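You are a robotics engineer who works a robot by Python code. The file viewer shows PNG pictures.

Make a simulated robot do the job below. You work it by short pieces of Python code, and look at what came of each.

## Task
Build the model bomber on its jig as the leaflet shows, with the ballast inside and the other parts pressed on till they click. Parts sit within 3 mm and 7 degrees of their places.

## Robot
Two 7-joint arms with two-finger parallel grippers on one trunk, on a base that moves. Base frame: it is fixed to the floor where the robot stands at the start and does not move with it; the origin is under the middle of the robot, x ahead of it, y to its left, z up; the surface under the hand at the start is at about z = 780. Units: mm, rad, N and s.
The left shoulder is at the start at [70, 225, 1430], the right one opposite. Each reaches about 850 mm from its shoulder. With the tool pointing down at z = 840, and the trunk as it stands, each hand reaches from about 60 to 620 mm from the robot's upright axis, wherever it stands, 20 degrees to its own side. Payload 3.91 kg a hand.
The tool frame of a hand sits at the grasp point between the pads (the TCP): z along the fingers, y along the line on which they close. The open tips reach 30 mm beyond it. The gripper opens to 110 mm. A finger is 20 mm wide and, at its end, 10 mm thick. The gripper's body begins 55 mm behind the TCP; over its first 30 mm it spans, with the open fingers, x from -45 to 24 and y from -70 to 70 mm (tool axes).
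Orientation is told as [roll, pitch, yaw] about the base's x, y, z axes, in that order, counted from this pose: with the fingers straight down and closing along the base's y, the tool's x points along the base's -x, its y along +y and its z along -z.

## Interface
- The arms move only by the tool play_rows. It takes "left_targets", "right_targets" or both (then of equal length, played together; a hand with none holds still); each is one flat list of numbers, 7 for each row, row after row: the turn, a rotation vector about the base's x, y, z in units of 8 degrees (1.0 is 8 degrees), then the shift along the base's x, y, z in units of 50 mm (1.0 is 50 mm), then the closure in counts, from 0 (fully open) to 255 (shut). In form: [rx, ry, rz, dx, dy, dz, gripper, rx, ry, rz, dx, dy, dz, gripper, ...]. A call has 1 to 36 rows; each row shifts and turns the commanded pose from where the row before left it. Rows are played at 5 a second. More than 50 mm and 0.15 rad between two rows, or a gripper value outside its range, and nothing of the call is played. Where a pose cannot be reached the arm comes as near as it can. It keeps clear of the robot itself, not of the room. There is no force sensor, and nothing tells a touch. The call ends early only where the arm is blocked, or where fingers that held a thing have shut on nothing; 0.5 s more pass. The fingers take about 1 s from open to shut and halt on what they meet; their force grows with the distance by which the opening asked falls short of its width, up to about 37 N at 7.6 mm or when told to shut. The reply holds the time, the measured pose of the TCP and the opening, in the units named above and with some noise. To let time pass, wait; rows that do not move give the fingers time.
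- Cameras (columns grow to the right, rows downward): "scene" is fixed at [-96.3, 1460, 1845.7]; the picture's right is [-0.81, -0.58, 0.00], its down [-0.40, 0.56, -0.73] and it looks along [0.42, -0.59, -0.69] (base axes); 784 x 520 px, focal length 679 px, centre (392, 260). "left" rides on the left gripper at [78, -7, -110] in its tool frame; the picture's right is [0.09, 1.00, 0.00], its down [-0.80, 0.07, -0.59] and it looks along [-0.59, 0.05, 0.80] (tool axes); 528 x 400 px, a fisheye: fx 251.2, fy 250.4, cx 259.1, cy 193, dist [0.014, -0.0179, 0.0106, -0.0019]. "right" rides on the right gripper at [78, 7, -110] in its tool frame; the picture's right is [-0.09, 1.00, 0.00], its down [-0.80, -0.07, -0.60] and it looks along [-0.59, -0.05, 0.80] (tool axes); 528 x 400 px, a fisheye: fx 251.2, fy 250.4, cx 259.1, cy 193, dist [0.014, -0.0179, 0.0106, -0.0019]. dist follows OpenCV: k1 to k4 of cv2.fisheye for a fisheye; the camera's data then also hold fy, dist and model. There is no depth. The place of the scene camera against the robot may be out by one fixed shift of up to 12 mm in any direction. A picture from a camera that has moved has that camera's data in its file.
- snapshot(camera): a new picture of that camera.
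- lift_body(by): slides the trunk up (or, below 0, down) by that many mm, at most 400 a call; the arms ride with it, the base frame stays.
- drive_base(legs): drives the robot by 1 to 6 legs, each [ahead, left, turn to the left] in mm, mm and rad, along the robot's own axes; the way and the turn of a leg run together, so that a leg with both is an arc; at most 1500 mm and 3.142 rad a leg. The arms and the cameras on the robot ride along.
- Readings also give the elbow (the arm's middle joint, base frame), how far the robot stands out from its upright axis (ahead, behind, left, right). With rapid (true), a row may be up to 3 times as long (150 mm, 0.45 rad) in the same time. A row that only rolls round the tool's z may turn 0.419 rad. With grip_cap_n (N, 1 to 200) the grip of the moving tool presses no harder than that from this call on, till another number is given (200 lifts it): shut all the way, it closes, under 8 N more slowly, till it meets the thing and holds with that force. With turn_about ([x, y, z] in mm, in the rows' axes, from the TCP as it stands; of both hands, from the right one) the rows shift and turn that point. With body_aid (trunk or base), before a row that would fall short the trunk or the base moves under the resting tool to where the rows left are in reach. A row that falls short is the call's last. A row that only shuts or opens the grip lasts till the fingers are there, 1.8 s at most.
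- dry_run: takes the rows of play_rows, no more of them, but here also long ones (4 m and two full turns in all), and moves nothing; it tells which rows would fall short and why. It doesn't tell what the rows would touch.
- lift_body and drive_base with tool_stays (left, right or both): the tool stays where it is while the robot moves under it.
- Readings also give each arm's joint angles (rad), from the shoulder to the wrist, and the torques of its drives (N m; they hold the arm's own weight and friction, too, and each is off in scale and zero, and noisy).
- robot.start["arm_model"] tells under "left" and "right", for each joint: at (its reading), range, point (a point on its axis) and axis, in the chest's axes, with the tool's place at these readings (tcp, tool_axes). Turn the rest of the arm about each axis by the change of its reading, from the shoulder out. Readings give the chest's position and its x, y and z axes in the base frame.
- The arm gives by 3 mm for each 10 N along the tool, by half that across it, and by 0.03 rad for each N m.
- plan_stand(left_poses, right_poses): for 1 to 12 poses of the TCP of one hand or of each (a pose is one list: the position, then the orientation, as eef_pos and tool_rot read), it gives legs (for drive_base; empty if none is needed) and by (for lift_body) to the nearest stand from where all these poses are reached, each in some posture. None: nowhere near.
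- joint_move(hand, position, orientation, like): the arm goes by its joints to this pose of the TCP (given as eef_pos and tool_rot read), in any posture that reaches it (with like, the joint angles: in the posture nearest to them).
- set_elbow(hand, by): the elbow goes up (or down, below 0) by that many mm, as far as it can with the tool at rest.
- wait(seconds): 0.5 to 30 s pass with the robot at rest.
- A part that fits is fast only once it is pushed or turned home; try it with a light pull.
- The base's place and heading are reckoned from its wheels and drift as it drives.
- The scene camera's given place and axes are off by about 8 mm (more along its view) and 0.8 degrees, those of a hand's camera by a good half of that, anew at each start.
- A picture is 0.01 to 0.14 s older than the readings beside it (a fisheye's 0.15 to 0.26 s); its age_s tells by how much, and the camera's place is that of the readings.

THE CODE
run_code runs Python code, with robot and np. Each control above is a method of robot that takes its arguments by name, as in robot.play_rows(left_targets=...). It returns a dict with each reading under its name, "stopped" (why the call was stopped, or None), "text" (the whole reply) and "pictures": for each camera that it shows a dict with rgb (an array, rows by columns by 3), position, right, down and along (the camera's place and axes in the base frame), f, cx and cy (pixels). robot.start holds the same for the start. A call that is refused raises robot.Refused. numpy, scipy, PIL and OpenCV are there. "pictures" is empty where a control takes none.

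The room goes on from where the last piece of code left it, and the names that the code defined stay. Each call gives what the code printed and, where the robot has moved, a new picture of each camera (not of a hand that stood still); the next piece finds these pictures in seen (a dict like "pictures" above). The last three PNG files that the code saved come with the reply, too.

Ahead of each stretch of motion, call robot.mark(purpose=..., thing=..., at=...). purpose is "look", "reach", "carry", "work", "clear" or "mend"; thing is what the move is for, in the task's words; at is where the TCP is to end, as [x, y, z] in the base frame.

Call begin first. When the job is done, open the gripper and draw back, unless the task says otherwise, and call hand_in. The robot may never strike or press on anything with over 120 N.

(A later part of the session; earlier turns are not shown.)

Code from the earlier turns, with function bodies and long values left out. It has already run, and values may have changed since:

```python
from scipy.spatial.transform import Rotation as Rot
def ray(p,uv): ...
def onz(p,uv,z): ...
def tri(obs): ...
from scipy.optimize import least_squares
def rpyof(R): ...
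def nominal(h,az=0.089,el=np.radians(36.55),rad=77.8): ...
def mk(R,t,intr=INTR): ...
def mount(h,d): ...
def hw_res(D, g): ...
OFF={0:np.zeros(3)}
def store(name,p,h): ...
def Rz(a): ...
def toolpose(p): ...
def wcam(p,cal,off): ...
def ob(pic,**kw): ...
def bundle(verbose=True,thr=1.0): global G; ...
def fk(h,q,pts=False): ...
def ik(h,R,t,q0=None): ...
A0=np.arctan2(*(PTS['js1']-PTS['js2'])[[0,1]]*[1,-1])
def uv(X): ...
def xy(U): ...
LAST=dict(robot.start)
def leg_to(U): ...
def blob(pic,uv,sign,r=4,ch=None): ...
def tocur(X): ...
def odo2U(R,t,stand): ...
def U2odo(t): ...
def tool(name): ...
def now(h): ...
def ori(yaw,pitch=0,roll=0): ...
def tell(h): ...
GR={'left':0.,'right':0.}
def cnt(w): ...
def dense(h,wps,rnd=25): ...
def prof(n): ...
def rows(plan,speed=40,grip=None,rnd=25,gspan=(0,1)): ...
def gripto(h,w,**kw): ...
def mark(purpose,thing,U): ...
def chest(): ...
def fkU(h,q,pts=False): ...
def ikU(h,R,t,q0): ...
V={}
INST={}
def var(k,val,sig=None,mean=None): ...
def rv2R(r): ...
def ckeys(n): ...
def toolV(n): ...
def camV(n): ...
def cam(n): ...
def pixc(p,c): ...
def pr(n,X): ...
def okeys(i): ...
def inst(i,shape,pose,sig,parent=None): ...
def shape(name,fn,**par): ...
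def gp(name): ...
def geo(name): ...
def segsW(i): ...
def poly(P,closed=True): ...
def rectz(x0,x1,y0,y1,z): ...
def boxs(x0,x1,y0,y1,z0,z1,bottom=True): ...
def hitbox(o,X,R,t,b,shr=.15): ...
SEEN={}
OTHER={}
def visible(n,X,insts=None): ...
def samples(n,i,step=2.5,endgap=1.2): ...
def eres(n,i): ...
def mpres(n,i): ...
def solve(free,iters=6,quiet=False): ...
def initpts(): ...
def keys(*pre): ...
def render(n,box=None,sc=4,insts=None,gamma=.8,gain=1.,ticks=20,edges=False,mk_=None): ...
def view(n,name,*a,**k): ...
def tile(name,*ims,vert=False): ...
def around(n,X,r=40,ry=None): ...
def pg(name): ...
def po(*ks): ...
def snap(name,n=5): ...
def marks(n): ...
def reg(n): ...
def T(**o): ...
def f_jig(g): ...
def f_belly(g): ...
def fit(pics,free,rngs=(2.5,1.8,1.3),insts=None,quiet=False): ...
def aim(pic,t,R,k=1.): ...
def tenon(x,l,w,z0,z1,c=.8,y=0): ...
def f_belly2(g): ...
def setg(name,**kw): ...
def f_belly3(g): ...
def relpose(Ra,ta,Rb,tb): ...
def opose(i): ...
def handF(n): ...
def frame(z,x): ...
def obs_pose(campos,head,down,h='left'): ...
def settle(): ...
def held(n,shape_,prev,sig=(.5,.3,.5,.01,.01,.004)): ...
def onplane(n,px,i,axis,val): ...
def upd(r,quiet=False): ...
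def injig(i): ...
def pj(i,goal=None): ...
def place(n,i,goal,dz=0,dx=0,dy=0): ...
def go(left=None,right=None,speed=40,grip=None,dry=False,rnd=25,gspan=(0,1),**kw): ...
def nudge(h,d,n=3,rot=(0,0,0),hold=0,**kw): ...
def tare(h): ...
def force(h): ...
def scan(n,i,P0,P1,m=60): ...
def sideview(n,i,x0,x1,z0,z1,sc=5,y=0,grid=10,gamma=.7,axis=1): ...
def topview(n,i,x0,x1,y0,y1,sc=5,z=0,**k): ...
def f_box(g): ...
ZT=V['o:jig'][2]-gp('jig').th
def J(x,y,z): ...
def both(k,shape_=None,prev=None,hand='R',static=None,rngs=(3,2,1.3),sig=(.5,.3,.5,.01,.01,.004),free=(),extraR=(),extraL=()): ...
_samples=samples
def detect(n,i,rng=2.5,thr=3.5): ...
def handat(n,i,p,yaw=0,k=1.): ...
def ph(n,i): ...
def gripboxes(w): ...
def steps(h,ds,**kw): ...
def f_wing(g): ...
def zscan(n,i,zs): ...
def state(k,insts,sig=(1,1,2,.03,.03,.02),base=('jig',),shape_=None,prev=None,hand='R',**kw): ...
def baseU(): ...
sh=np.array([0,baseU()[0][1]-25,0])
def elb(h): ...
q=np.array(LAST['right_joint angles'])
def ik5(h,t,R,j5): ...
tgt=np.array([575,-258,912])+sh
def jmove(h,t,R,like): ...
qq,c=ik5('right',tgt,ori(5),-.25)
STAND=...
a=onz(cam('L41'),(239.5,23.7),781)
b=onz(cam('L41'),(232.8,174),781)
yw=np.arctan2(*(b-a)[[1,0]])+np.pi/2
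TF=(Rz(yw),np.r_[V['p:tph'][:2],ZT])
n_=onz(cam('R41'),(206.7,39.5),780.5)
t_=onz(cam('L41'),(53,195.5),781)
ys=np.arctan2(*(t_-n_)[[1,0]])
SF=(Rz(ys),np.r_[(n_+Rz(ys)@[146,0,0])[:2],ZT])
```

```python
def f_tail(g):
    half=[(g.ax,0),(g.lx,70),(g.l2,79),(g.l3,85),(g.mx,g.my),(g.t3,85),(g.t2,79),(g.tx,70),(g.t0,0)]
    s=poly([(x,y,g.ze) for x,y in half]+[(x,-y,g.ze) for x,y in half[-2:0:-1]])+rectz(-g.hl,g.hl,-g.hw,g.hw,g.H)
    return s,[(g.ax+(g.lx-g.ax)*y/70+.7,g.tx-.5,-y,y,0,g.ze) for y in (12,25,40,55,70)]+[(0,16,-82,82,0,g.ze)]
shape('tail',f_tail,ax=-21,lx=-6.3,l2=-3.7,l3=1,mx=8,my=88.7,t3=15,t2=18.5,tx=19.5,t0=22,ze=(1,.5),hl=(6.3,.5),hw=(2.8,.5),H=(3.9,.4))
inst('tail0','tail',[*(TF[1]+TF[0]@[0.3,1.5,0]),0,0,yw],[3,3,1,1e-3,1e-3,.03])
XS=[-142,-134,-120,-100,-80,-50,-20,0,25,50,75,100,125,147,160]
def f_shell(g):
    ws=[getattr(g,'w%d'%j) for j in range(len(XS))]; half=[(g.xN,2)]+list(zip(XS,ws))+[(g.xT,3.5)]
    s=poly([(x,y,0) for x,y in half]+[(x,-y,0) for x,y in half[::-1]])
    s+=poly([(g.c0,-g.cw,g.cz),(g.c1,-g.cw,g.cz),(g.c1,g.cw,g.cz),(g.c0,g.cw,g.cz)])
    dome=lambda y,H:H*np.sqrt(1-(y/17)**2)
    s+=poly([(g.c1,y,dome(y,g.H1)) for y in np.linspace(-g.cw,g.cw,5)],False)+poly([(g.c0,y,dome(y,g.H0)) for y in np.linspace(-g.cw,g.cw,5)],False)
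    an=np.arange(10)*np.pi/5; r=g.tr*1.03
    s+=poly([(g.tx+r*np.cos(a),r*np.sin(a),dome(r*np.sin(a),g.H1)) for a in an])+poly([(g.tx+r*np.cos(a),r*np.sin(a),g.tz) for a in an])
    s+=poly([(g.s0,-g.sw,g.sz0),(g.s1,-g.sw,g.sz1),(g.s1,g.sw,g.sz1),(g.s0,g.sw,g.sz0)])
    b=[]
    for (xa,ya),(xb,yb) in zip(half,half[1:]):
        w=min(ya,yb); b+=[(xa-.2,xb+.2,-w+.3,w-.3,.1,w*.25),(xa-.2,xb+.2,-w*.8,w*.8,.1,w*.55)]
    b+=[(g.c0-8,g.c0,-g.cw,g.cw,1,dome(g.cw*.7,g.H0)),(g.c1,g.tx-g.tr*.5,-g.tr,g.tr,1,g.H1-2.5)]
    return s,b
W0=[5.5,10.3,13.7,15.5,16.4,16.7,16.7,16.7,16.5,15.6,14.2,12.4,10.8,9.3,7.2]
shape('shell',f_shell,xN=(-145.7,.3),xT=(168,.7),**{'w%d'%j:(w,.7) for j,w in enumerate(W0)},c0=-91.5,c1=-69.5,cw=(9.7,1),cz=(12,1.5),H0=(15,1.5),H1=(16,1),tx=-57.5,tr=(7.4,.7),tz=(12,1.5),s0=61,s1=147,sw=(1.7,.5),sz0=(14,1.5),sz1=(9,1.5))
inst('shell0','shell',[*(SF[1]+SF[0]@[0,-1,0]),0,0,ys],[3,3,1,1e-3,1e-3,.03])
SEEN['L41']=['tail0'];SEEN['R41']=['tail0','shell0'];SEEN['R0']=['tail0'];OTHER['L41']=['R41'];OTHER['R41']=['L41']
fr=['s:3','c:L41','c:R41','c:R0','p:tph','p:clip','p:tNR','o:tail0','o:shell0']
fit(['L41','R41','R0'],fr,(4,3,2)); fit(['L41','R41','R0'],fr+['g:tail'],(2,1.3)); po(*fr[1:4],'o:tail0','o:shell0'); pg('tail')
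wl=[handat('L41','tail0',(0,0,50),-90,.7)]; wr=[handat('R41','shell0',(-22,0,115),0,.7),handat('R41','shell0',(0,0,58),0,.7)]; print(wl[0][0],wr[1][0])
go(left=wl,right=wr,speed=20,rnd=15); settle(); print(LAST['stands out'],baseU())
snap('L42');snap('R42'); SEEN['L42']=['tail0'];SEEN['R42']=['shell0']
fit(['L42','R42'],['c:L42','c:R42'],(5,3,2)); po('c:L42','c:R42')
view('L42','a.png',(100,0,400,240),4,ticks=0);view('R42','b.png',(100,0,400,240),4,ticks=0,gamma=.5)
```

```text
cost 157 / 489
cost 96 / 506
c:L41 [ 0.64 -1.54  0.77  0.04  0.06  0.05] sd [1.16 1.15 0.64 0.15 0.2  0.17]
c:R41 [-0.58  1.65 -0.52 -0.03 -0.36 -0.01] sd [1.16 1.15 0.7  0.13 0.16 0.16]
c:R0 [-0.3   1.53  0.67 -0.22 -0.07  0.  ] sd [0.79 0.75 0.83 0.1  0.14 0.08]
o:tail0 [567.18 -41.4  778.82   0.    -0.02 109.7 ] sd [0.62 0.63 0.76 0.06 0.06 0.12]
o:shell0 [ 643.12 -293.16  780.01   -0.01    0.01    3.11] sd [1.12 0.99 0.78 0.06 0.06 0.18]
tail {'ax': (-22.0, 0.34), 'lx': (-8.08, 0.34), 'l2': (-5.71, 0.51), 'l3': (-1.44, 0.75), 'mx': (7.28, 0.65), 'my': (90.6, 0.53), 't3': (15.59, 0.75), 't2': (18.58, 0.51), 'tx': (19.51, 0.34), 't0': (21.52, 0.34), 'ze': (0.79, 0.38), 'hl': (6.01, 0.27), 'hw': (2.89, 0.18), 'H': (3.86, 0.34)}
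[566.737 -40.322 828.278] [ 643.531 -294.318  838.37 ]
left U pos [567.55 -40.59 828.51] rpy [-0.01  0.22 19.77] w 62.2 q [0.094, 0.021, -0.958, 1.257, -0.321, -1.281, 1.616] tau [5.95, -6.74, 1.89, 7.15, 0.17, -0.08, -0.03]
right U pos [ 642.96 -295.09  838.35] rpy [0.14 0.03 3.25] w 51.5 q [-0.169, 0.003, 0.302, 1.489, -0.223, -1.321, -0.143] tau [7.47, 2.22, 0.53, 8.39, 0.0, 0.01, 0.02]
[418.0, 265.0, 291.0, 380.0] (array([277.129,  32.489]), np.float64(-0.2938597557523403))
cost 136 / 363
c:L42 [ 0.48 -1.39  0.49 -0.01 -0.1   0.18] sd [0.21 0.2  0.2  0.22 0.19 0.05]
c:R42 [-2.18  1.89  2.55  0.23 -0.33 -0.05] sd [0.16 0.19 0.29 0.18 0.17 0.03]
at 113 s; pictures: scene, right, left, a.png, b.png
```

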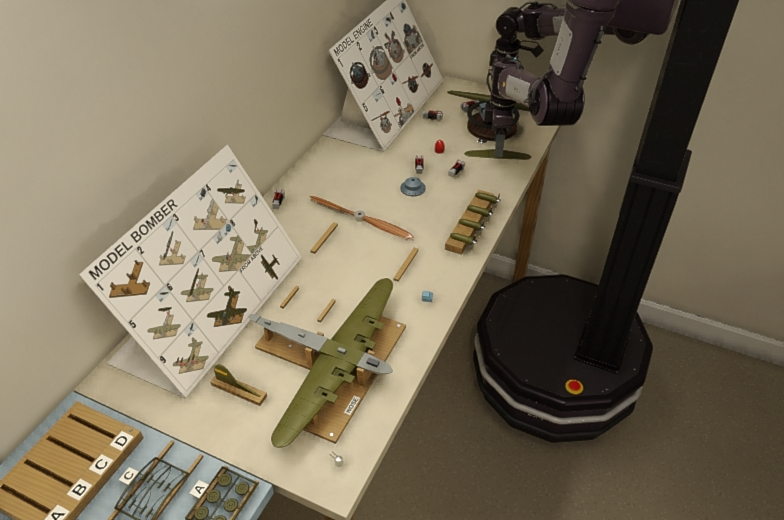

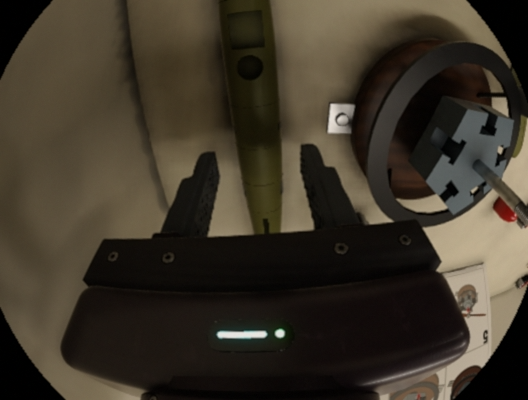

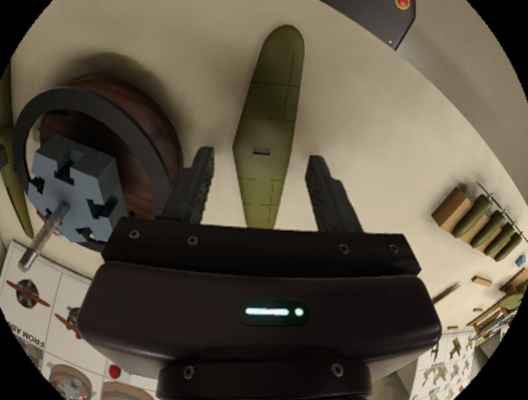

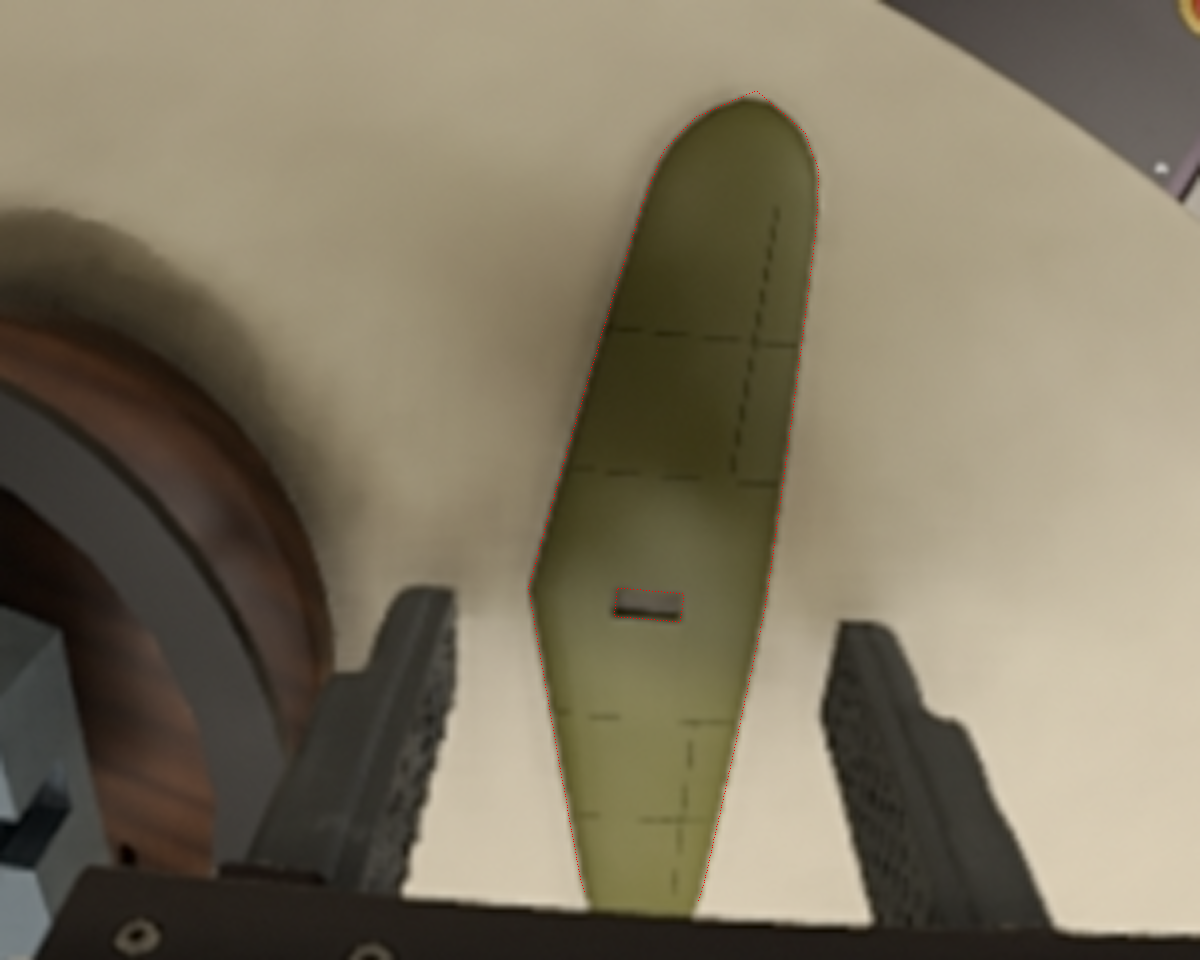

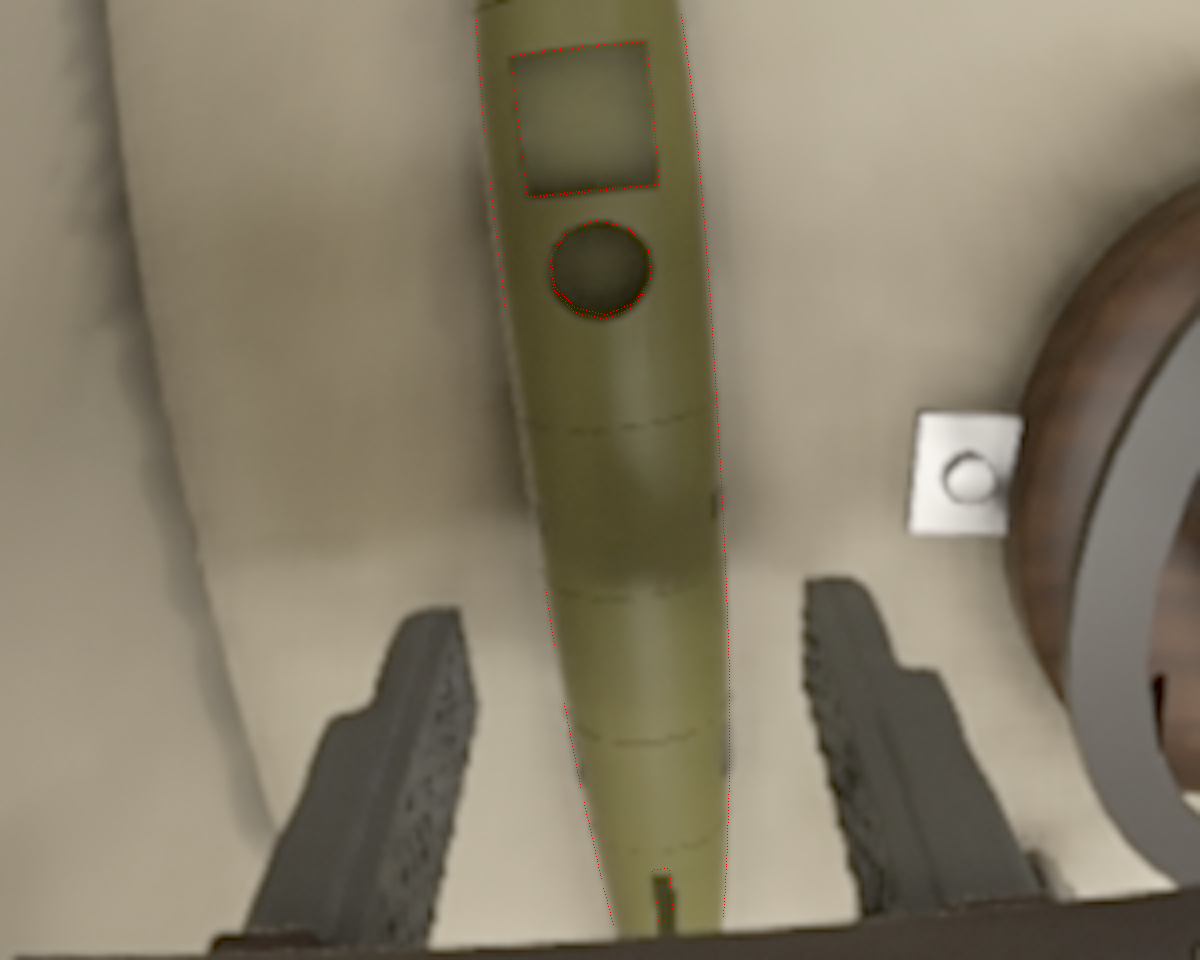

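```python
ONLY={}
_s0=_samples
def samples(n,i,step=2.5,endgap=1.2):
    o=_s0(n,i,step,endgap); w=ONLY.get((n,INST[i][0]),ONLY.get(('*',INST[i][0])))
    if w is None: return o
    k=np.isin(o[0],list(w)); return tuple(a[k] for a in o)
NO=2*(len(XS)+2)
SEEN['L41']=['tail0','shell0']; ONLY[('L41','shell')]=list(range(0,len(XS)+2))+list(range(NO,200))
fr=['s:3','c:L41','c:R41','c:L42','c:R42','c:R0','p:tph','p:clip','p:tNR','o:tail0','o:shell0','g:tail','g:shell']
fit(['L41','R41','L42','R42'],fr,(2,1.5,1.2)); po(*fr[1:5],'o:tail0','o:shell0'); pg('tail');pg('shell'); ph('L42','tail0');ph('R42','shell0')
tare('left');tare('right')
g=gp('tail'); xc=(g.ax+g.t0)/2
go(left=[handat('L42','tail0',(xc,0,31.3),-90)],right=[handat('R42','shell0',(0,0,33),0)],speed=5); settle(); force('left');force('right')
snap('L43');snap('R43'); SEEN['L43']=['tail0'];SEEN['R43']=['shell0']
for h in 'LR': V['c:%s43'%h]=V['c:%s42'%h].copy()
fit(['L43','R43'],['c:L43','c:R43'],(4,2,1.3)); ph('L43','tail0');ph('R43','shell0'); print(LAST['stands out'])
tile('a.png',render('L43',(170,20,350,240),4,ticks=0),render('R43',(170,0,350,240),4,ticks=0,gamma=.5))
```

```text
cost 161 / 970
c:L41 [ 0.63 -1.57  0.46  0.09  0.01 -0.01] sd [0.85 0.88 0.55 0.11 0.14 0.12]
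c:R41 [-0.32  1.32 -0.25 -0.03 -0.24 -0.01] sd [0.82 0.85 0.66 0.12 0.14 0.11]
c:L42 [ 0.56 -1.32  0.31  0.   -0.1   0.09] sd [0.82 0.8  0.47 0.22 0.2  0.13]
c:R42 [-0.82  1.67  1.04  0.12  0.09 -0.01] sd [0.85 0.85 0.71 0.18 0.21 0.12]
o:tail0 [567.34 -41.49 778.6    0.01  -0.02 109.7 ] sd [0.59 0.59 0.62 0.06 0.06 0.12]
o:shell0 [ 643.11 -293.47  779.52   -0.02    0.01    3.26] sd [1.08 0.9  0.7  0.06 0.06 0.14]
tail {'ax': (-21.91, 0.22), 'lx': (-7.96, 0.22), 'l2': (-5.57, 0.3), 'l3': (-1.33, 0.46), 'mx': (7.55, 0.39), 'my': (90.55, 0.37), 't3': (15.72, 0.44), 't2': (18.68, 0.3), 'tx': (19.65, 0.22), 't0': (21.65, 0.23), 'ze': (0.74, 0.35), 'hl': (6.1, 0.19), 'hw': (2.86, 0.11), 'H': (3.86, 0.33)}
shell {'xN': (-145.73, 0.29), 'xT': (167.94, 0.69), 'w0': (5.48, 0.55), 'w1': (10.13, 0.32), 'w2': (13.72, 0.23), 'w3': (15.48, 0.14), 'w4': (16.35, 0.12), 'w5': (16.48, 0.12), 'w6': (16.41, 0.14), 'w7': (16.36, 0.17), 'w8': (16.31, 0.16), 'w9': (15.45, 0.17), 'w10': (13.8, 0.2), 'w11': (12.25, 0.33), 'w12': (10.75, 0.55), 'w13': (9.26, 0.6), 'w14': (7.02, 0.65), 'c0': (-90.32, 0.57), 'c1': (-67.63, 0.59), 'cw': (9.57, 0.09), 'cz': (13.23, 0.3), 'H0': (14.84, 1.06), 'H1': (16.04, 0.56), 'tx': (-56.13, 0.62), 'tr': (7.7, 0.09), 'tz': (12.2, 1.09), 's0': (62.75, 1.37), 's1': (146.97, 3.0), 'sw': (2.06, 0.15), 'sz0': (13.71, 1.08), 'sz1': (8.89, 1.49)}
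hand in tail0 [-0.57 -0.54 50.2 ] [ -0.05   0.13 -89.77]
hand in shell0 [-0.39 -0.1  60.  ] [0.26 0.08 0.04]
left U pos [566.32 -41.11 810.84] rpy [ 0.01 -0.1  19.56] w 61.8 q [0.113, 0.016, -0.99, 1.189, -0.291, -1.222, 1.607] tau [6.39, -7.76, 1.47, 6.82, 0.2, 0.05, 0.02]
right U pos [ 643.3  -293.92  811.72] rpy [-0.2   0.07  3.38] w 51.5 q [-0.147, 0.031, 0.265, 1.382, -0.195, -1.239, -0.136] tau [6.69, 2.19, 1.24, 8.52, -0.07, -0.05, -0.01]
force by hand [-0.2 -0.5 -0.6]
force by hand [-0.2 -0.2 -0.4]
cost 82 / 354
hand in tail0 [ 0.55  0.87 31.94] [ -0.1   -0.27 -90.12]
hand in shell0 [-0.08  1.14 32.32] [-0.15  0.07  0.03]
[418.0, 265.0, 290.0, 379.0]
at 115 s; pictures: scene, right, left, a.png
```

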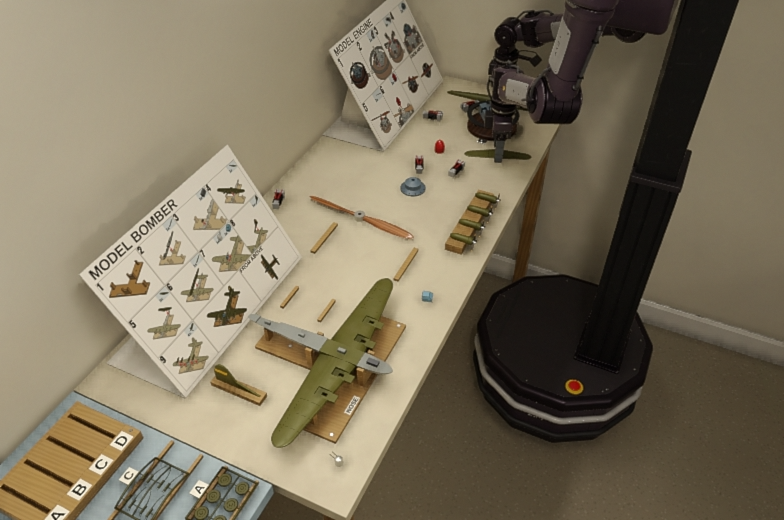

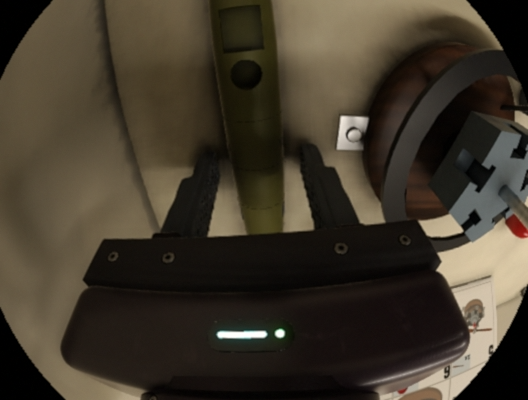

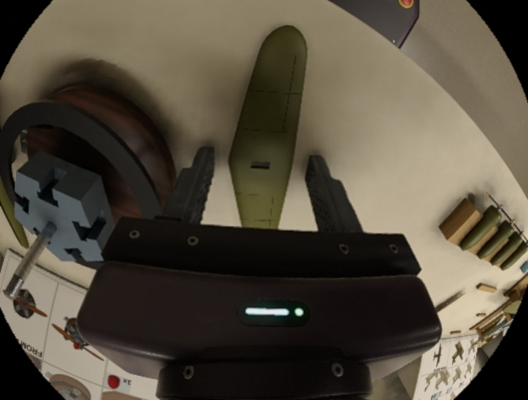

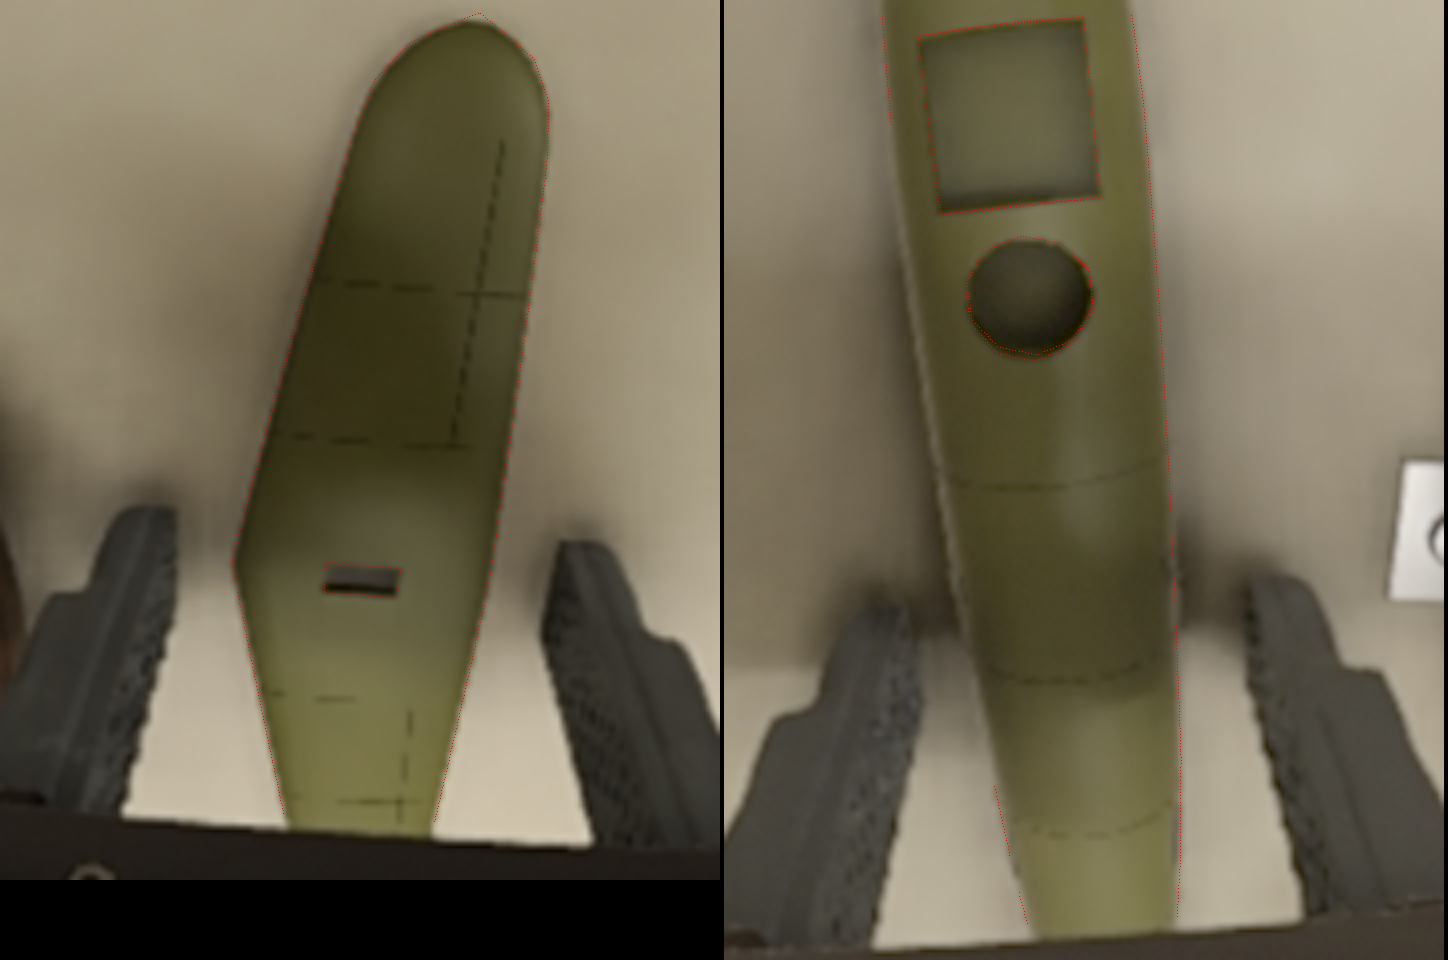

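```python
def steps2(dl,dr,**kw):
    M=Rz(A0-OFF[STAND][2]); a={}
    for h,ds in (('left',dl),('right',dr)):
        o=[]
        for d in ds: d=list(d)+[0]*(6-len(d)); o+=list(M@np.array(d[3:],float)/8)+list(M@np.array(d[:3],float)/50)+[GR[h]]
        a[h+'_targets']=[float(x) for x in o]
    upd(robot.play_rows(**a,**kw))
    for h in ('left','right'): tell(h); force(h)
tare('left');tare('right')
steps2([(.8,-.3,-1.3),(0,0,0)],[(0,-.9,-1.0),(0,0,0)])
snap('L44');snap('R44'); SEEN['L44']=['tail0'];SEEN['R44']=['shell0']
for h in 'LR': V['c:%s44'%h]=V['c:%s43'%h].copy()
fit(['L44','R44'],['c:L44','c:R44'],(4,2,1.3)); ph('L44','tail0');ph('R44','shell0')
```

```text
left U pos [566.25 -41.34 810.81] rpy [-0.01 -0.01 19.54] w 62.3 q [0.113, 0.012, -0.986, 1.183, -0.293, -1.22, 1.606] tau [6.43, -7.08, 1.94, 5.58, 0.3, 0.27, -0.03]
force by hand [ 1.8 -1.  -4.8]
right U pos [ 643.47 -295.42  809.71] rpy [-0.26  0.02  3.34] w 51.5 q [-0.143, 0.033, 0.267, 1.375, -0.195, -1.236, -0.138] tau [7.21, 2.0, 1.16, 8.42, -0.16, -0.03, -0.01]
force by hand [0.2 0.3 0.2]
cost 89 / 354
hand in tail0 [ 0.48  0.85 31.9 ] [ -0.1   -0.18 -90.13]
hand in shell0 [-0.67  0.11 31.37] [-0.18  0.13  0.06]
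at 116 s; pictures: scene
```

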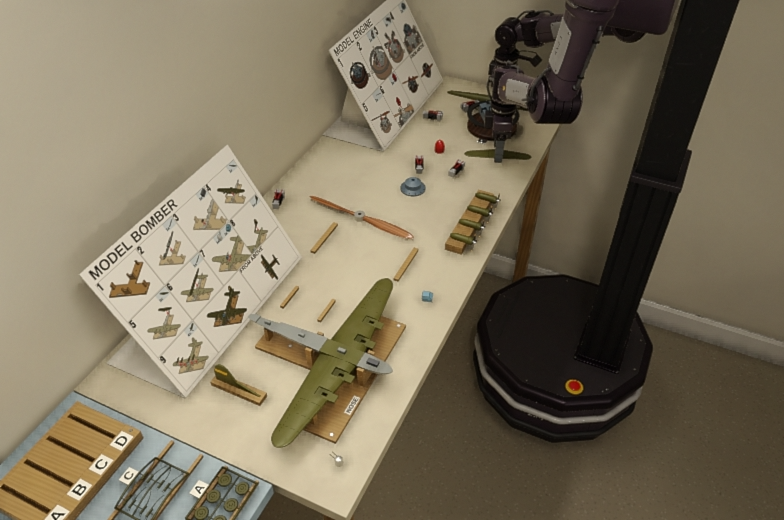

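```python
steps2([(0,0,.8),(0,0,0)],[(0,0,-1.2),(0,0,0)])
snap('R45'); SEEN['R45']=['shell0']; V['c:R45']=V['c:R44'].copy()
fit(['R45'],['c:R45'],(4,2,1.3)); ph('R45','shell0')
```

```text
left U pos [566.35 -41.57 810.4 ] rpy [-0.05  0.07 19.4 ] w 62.2 q [0.115, 0.009, -0.986, 1.18, -0.293, -1.22, 1.606] tau [6.08, -6.3, 1.94, 6.36, 0.35, 0.31, -0.06]
force by hand [ 1.8 -0.8 -4. ]
right U pos [ 643.52 -295.52  809.7 ] rpy [-0.22  0.02  3.36] w 51.1 q [-0.141, 0.031, 0.269, 1.372, -0.197, -1.236, -0.138] tau [7.44, 1.48, 1.05, 7.8, -0.15, 0.07, -0.02]
force by hand [ 1.   0.5 -1.9]
cost 63 / 213
hand in shell0 [-0.55  0.24 30.69] [-0.21  0.11  0.06]
at 116 s; pictures: scene
```

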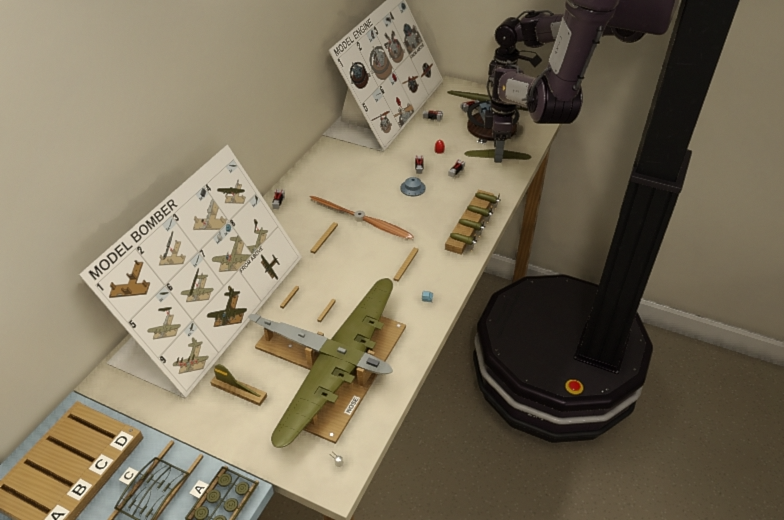

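```python
steps2([(0,0,.5)],[(0,0,1.9)])
gripto('left',0,grip_cap_n=14); gripto('right',0,grip_cap_n=30)
mark('carry','tailplane and upper fuselage to the jig',J(105.5,0,80))
steps2([(0,0,4),(0,0,10),(0,0,11),(0,0,5)],[(0,0,4),(0,0,10),(0,0,11),(0,0,5)]); settle()
snap('L46');snap('R46')
inst('tail46','tail',relpose(*handF('L44'),*opose('tail0')),[2,2,2,.1,.05,.05],'t:L46'); inst('shell46','shell',relpose(*handF('R45'),*opose('shell0'))-[0,0,1.3,0,0,0],[2,1,2,.05,.05,.03],'t:R46')
SEEN['L46']=['tail46'];SEEN['R46']=['shell46']; fit(['L46','R46'],['o:tail46','o:shell46'],(4,2.5,1.3)); po('o:tail46','o:shell46')
tile('a.png',render('L46',(170,20,350,240),4,ticks=0),render('R46',(170,0,350,240),4,ticks=0,gamma=.5))
```

```text
left U pos [566.49 -41.81 810.5 ] rpy [-0.07  0.07 19.43] w 62.7 q [0.115, 0.01, -0.986, 1.183, -0.293, -1.22, 1.606] tau [6.95, -6.64, 1.51, 6.02, 0.41, -0.13, 0.02]
force by hand [ 1.1  0.9 -1.7]
right U pos [ 642.62 -296.73  810.56] rpy [-0.18  0.05  3.34] w 51.4 q [-0.147, 0.031, 0.271, 1.382, -0.197, -1.239, -0.138] tau [7.1, 2.49, 0.77, 7.84, 0.04, 0.06, 0.02]
force by hand [ 0.8 -0.4 -2. ]
left U pos [566.71 -40.57 810.79] rpy [-0.02 -0.21 19.61] w 43.1 q [0.117, 0.012, -0.993, 1.183, -0.286, -1.222, 1.607] tau [6.15, -6.58, 1.59, 6.52, 0.23, -0.1, 0.01]
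right U pos [ 643.93 -296.5   811.79] rpy [-0.11  0.16  3.35] w 32.9 q [-0.143, 0.03, 0.272, 1.377, -0.201, -1.241, -0.14] tau [7.47, 1.56, 1.01, 7.53, -0.18, 0.1, -0.01]
left U pos [567.49 -40.34 838.74] rpy [ 0.13  0.06 19.59] w 43.1 q [0.079, 0.031, -0.948, 1.307, -0.318, -1.314, 1.6] tau [5.79, -7.46, 1.34, 7.44, 0.28, -0.16, 0.02]
force by hand [-0.6  0.8  1.9]
right U pos [ 644.04 -296.22  840.95] rpy [0.03 0.26 3.39] w 32.4 q [-0.169, 0.005, 0.298, 1.497, -0.223, -1.33, -0.14] tau [7.38, 2.02, 0.56, 8.46, 0.01, 0.02, 0.04]
force by hand [ 0.6  0.4 -0. ]
cost 80 / 353
o:tail46 [  0.14   0.04 -32.16   0.29   0.65  89.96] sd [0.09 0.05 0.19 0.37 0.96 0.06]
o:shell46 [  0.68  -0.04 -31.87   0.33  -0.64  -0.11] sd [0.06 0.04 0.31 0.23 0.24 0.04]
at 123 s; pictures: scene, right, left, a.png
```

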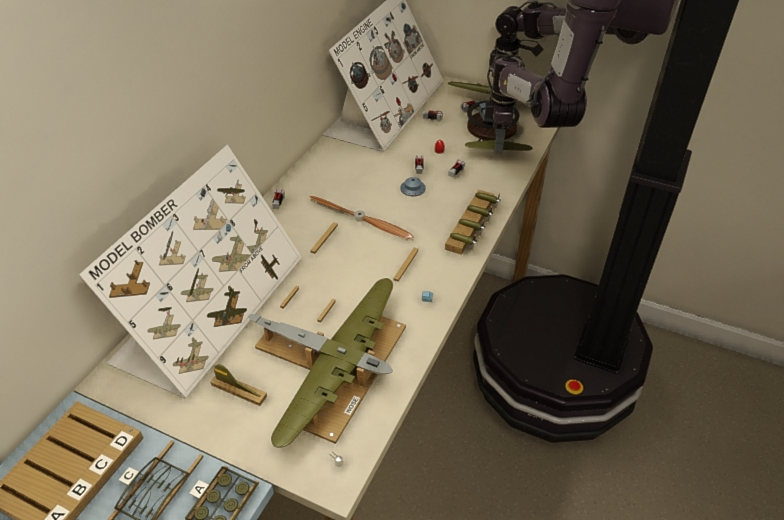

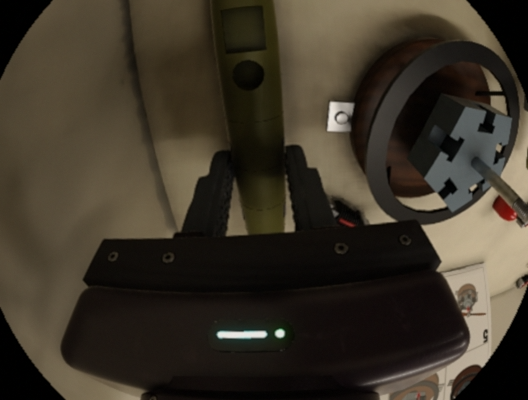

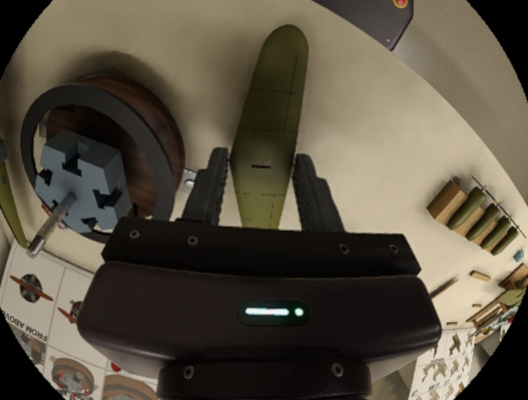

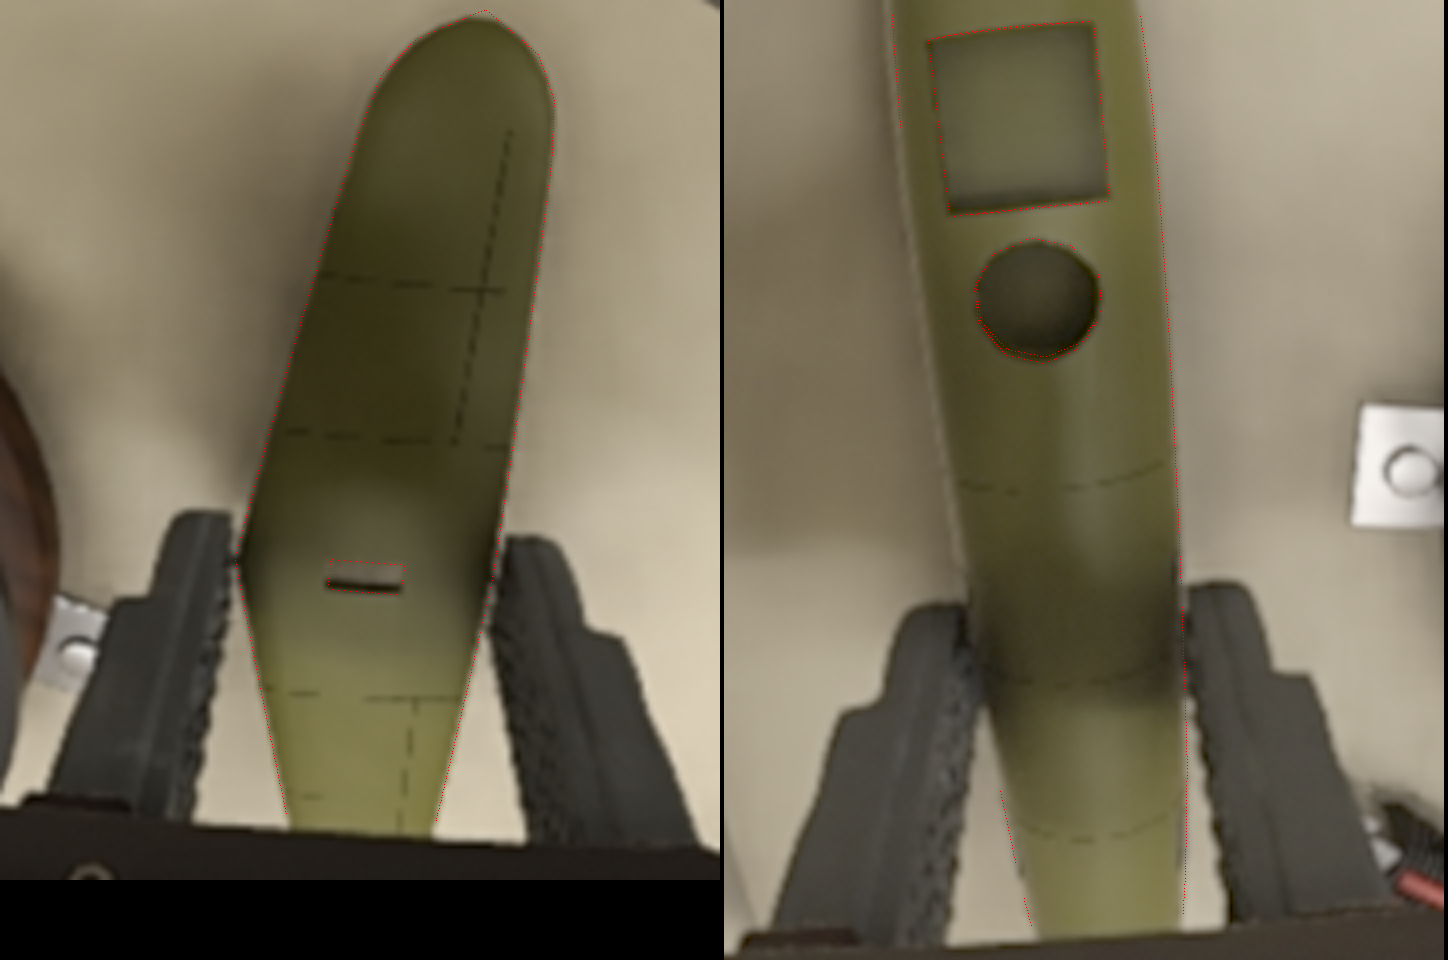

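```python
wr=[((646,-295,885),None),((655,-255,915),ori(0))]
wl=[((570,-35,880),None),((755,97,905),ori(-90))]
go(right=wr+[((665,-225,950),None)],dry=True,speed=15)
go(left=wl,right=wr,speed=30); print(LAST['stands out'])
go(right=[((665,-225,950),None)],dry=True,speed=15)
```

```text
12 every row is in reach
left U pos [755.89  98.13 902.01] rpy [ -0.06  -0.01 -90.05] w 43.3 q [0.569, 0.164, -0.71, 1.033, -1.246, -1.07, 0.213] tau [14.12, -1.87, 4.56, 6.16, 0.28, -0.19, 0.0]
right U pos [ 655.56 -254.17  915.39] rpy [-0.03  0.08  0.12] w 32.4 q [-0.211, -0.037, 0.208, 1.754, -0.178, -1.536, -0.038] tau [6.56, 0.42, 0.54, 9.08, -0.13, -0.06, -0.02]
[543.0, 265.0, 339.0, 337.0]
6 every row is in reach
at 127 s; pictures: scene, right, left
```

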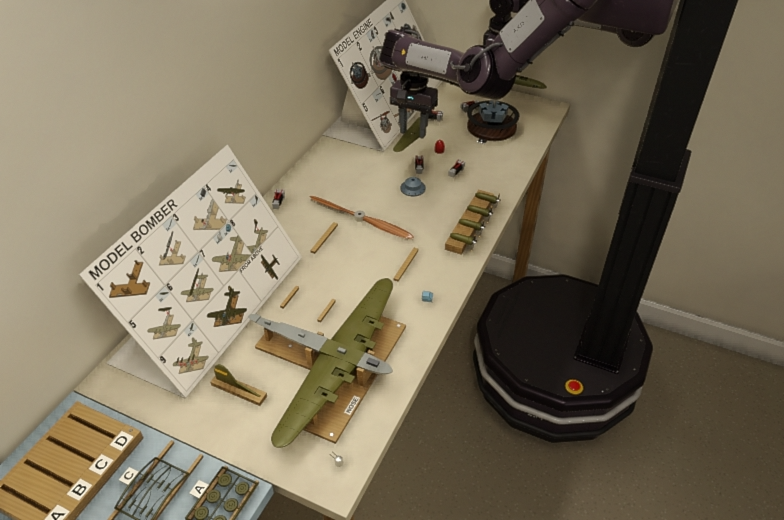

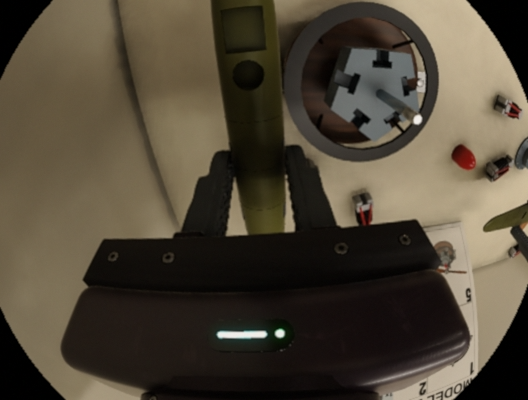

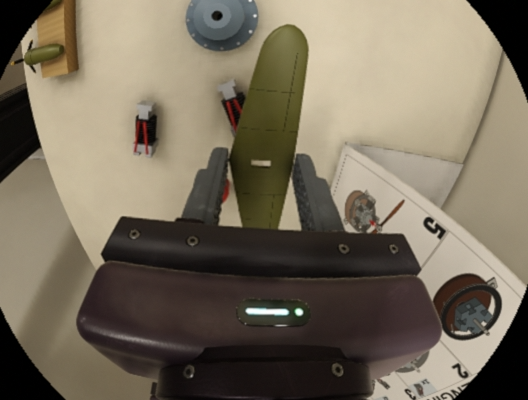

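```python
snap('R47'); print('shaft',tri([(cam('R47'),(417,119.5)),(cam('S0'),(495,89.5)),(cam('L41'),(67.5,165))]))
go(right=[((665,-225,950),None)],speed=15); print(LAST['stands out'])
if now('right')[1][2]>945:
    lg=leg_to((283,737)); print(lg)
    r=upd(robot.drive_base(legs=[lg]))
    STAND=4; OFF[4]=OFF[2].copy(); var('s:4',OFF[2],[15,15,.02]); settle(); settle(); print(baseU())
    snap('L48');snap('R48'); tell('left');tell('right')
    inst('tail48','tail',V['o:tail46'],[1,1,1,.03,.02,.03],'t:L48'); inst('shell48','shell',V['o:shell46'],[1,1,1,.02,.02,.01],'t:R48')
    SEEN['L48']=['jig','bellyJ','wingJ','tail48'];SEEN['R48']=['jig','wingJ','shell48'];OTHER['R48']=['L48']
    view('L48','a.png',(0,0,528,260),3,ticks=20);view('R48','b.png',(0,0,528,260),3,ticks=20)
```

```text
shaft (array([ 625.762, -158.044,  895.172]), [array([-1.5, -2.1]), array([0.3, 0.1]), array([0.3, 2.6])])
right U pos [ 665.54 -226.03  950.13] rpy [-0.12  0.06  0.09] w 32.4 q [-0.197, -0.031, 0.12, 1.838, -0.152, -1.635, 0.021] tau [6.77, -0.2, 0.25, 9.4, -0.06, -0.14, -0.01]
[542.0, 265.0, 339.0, 308.0]
[3.1193420672076675, 705.9379040853754, 0.0]
(array([277.392, 735.524]), np.float64(-0.9783806174231646))
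left U pos [761.21 798.21 904.34] rpy [ -0.19  -0.05 -90.57] w 43.3 q [0.567, 0.164, -0.71, 1.035, -1.246, -1.07, 0.215] tau [14.69, -2.46, 4.62, 6.03, 0.2, -0.09, -0.01]
right U pos [665.22 475.81 950.23] rpy [-0.14 -0.01 -0.6 ] w 32.4 q [-0.197, -0.031, 0.12, 1.84, -0.152, -1.635, 0.021] tau [7.47, 0.43, 0.34, 9.11, -0.04, -0.05, 0.0]
at 134 s; pictures: scene, right, left, a.png, b.png
```

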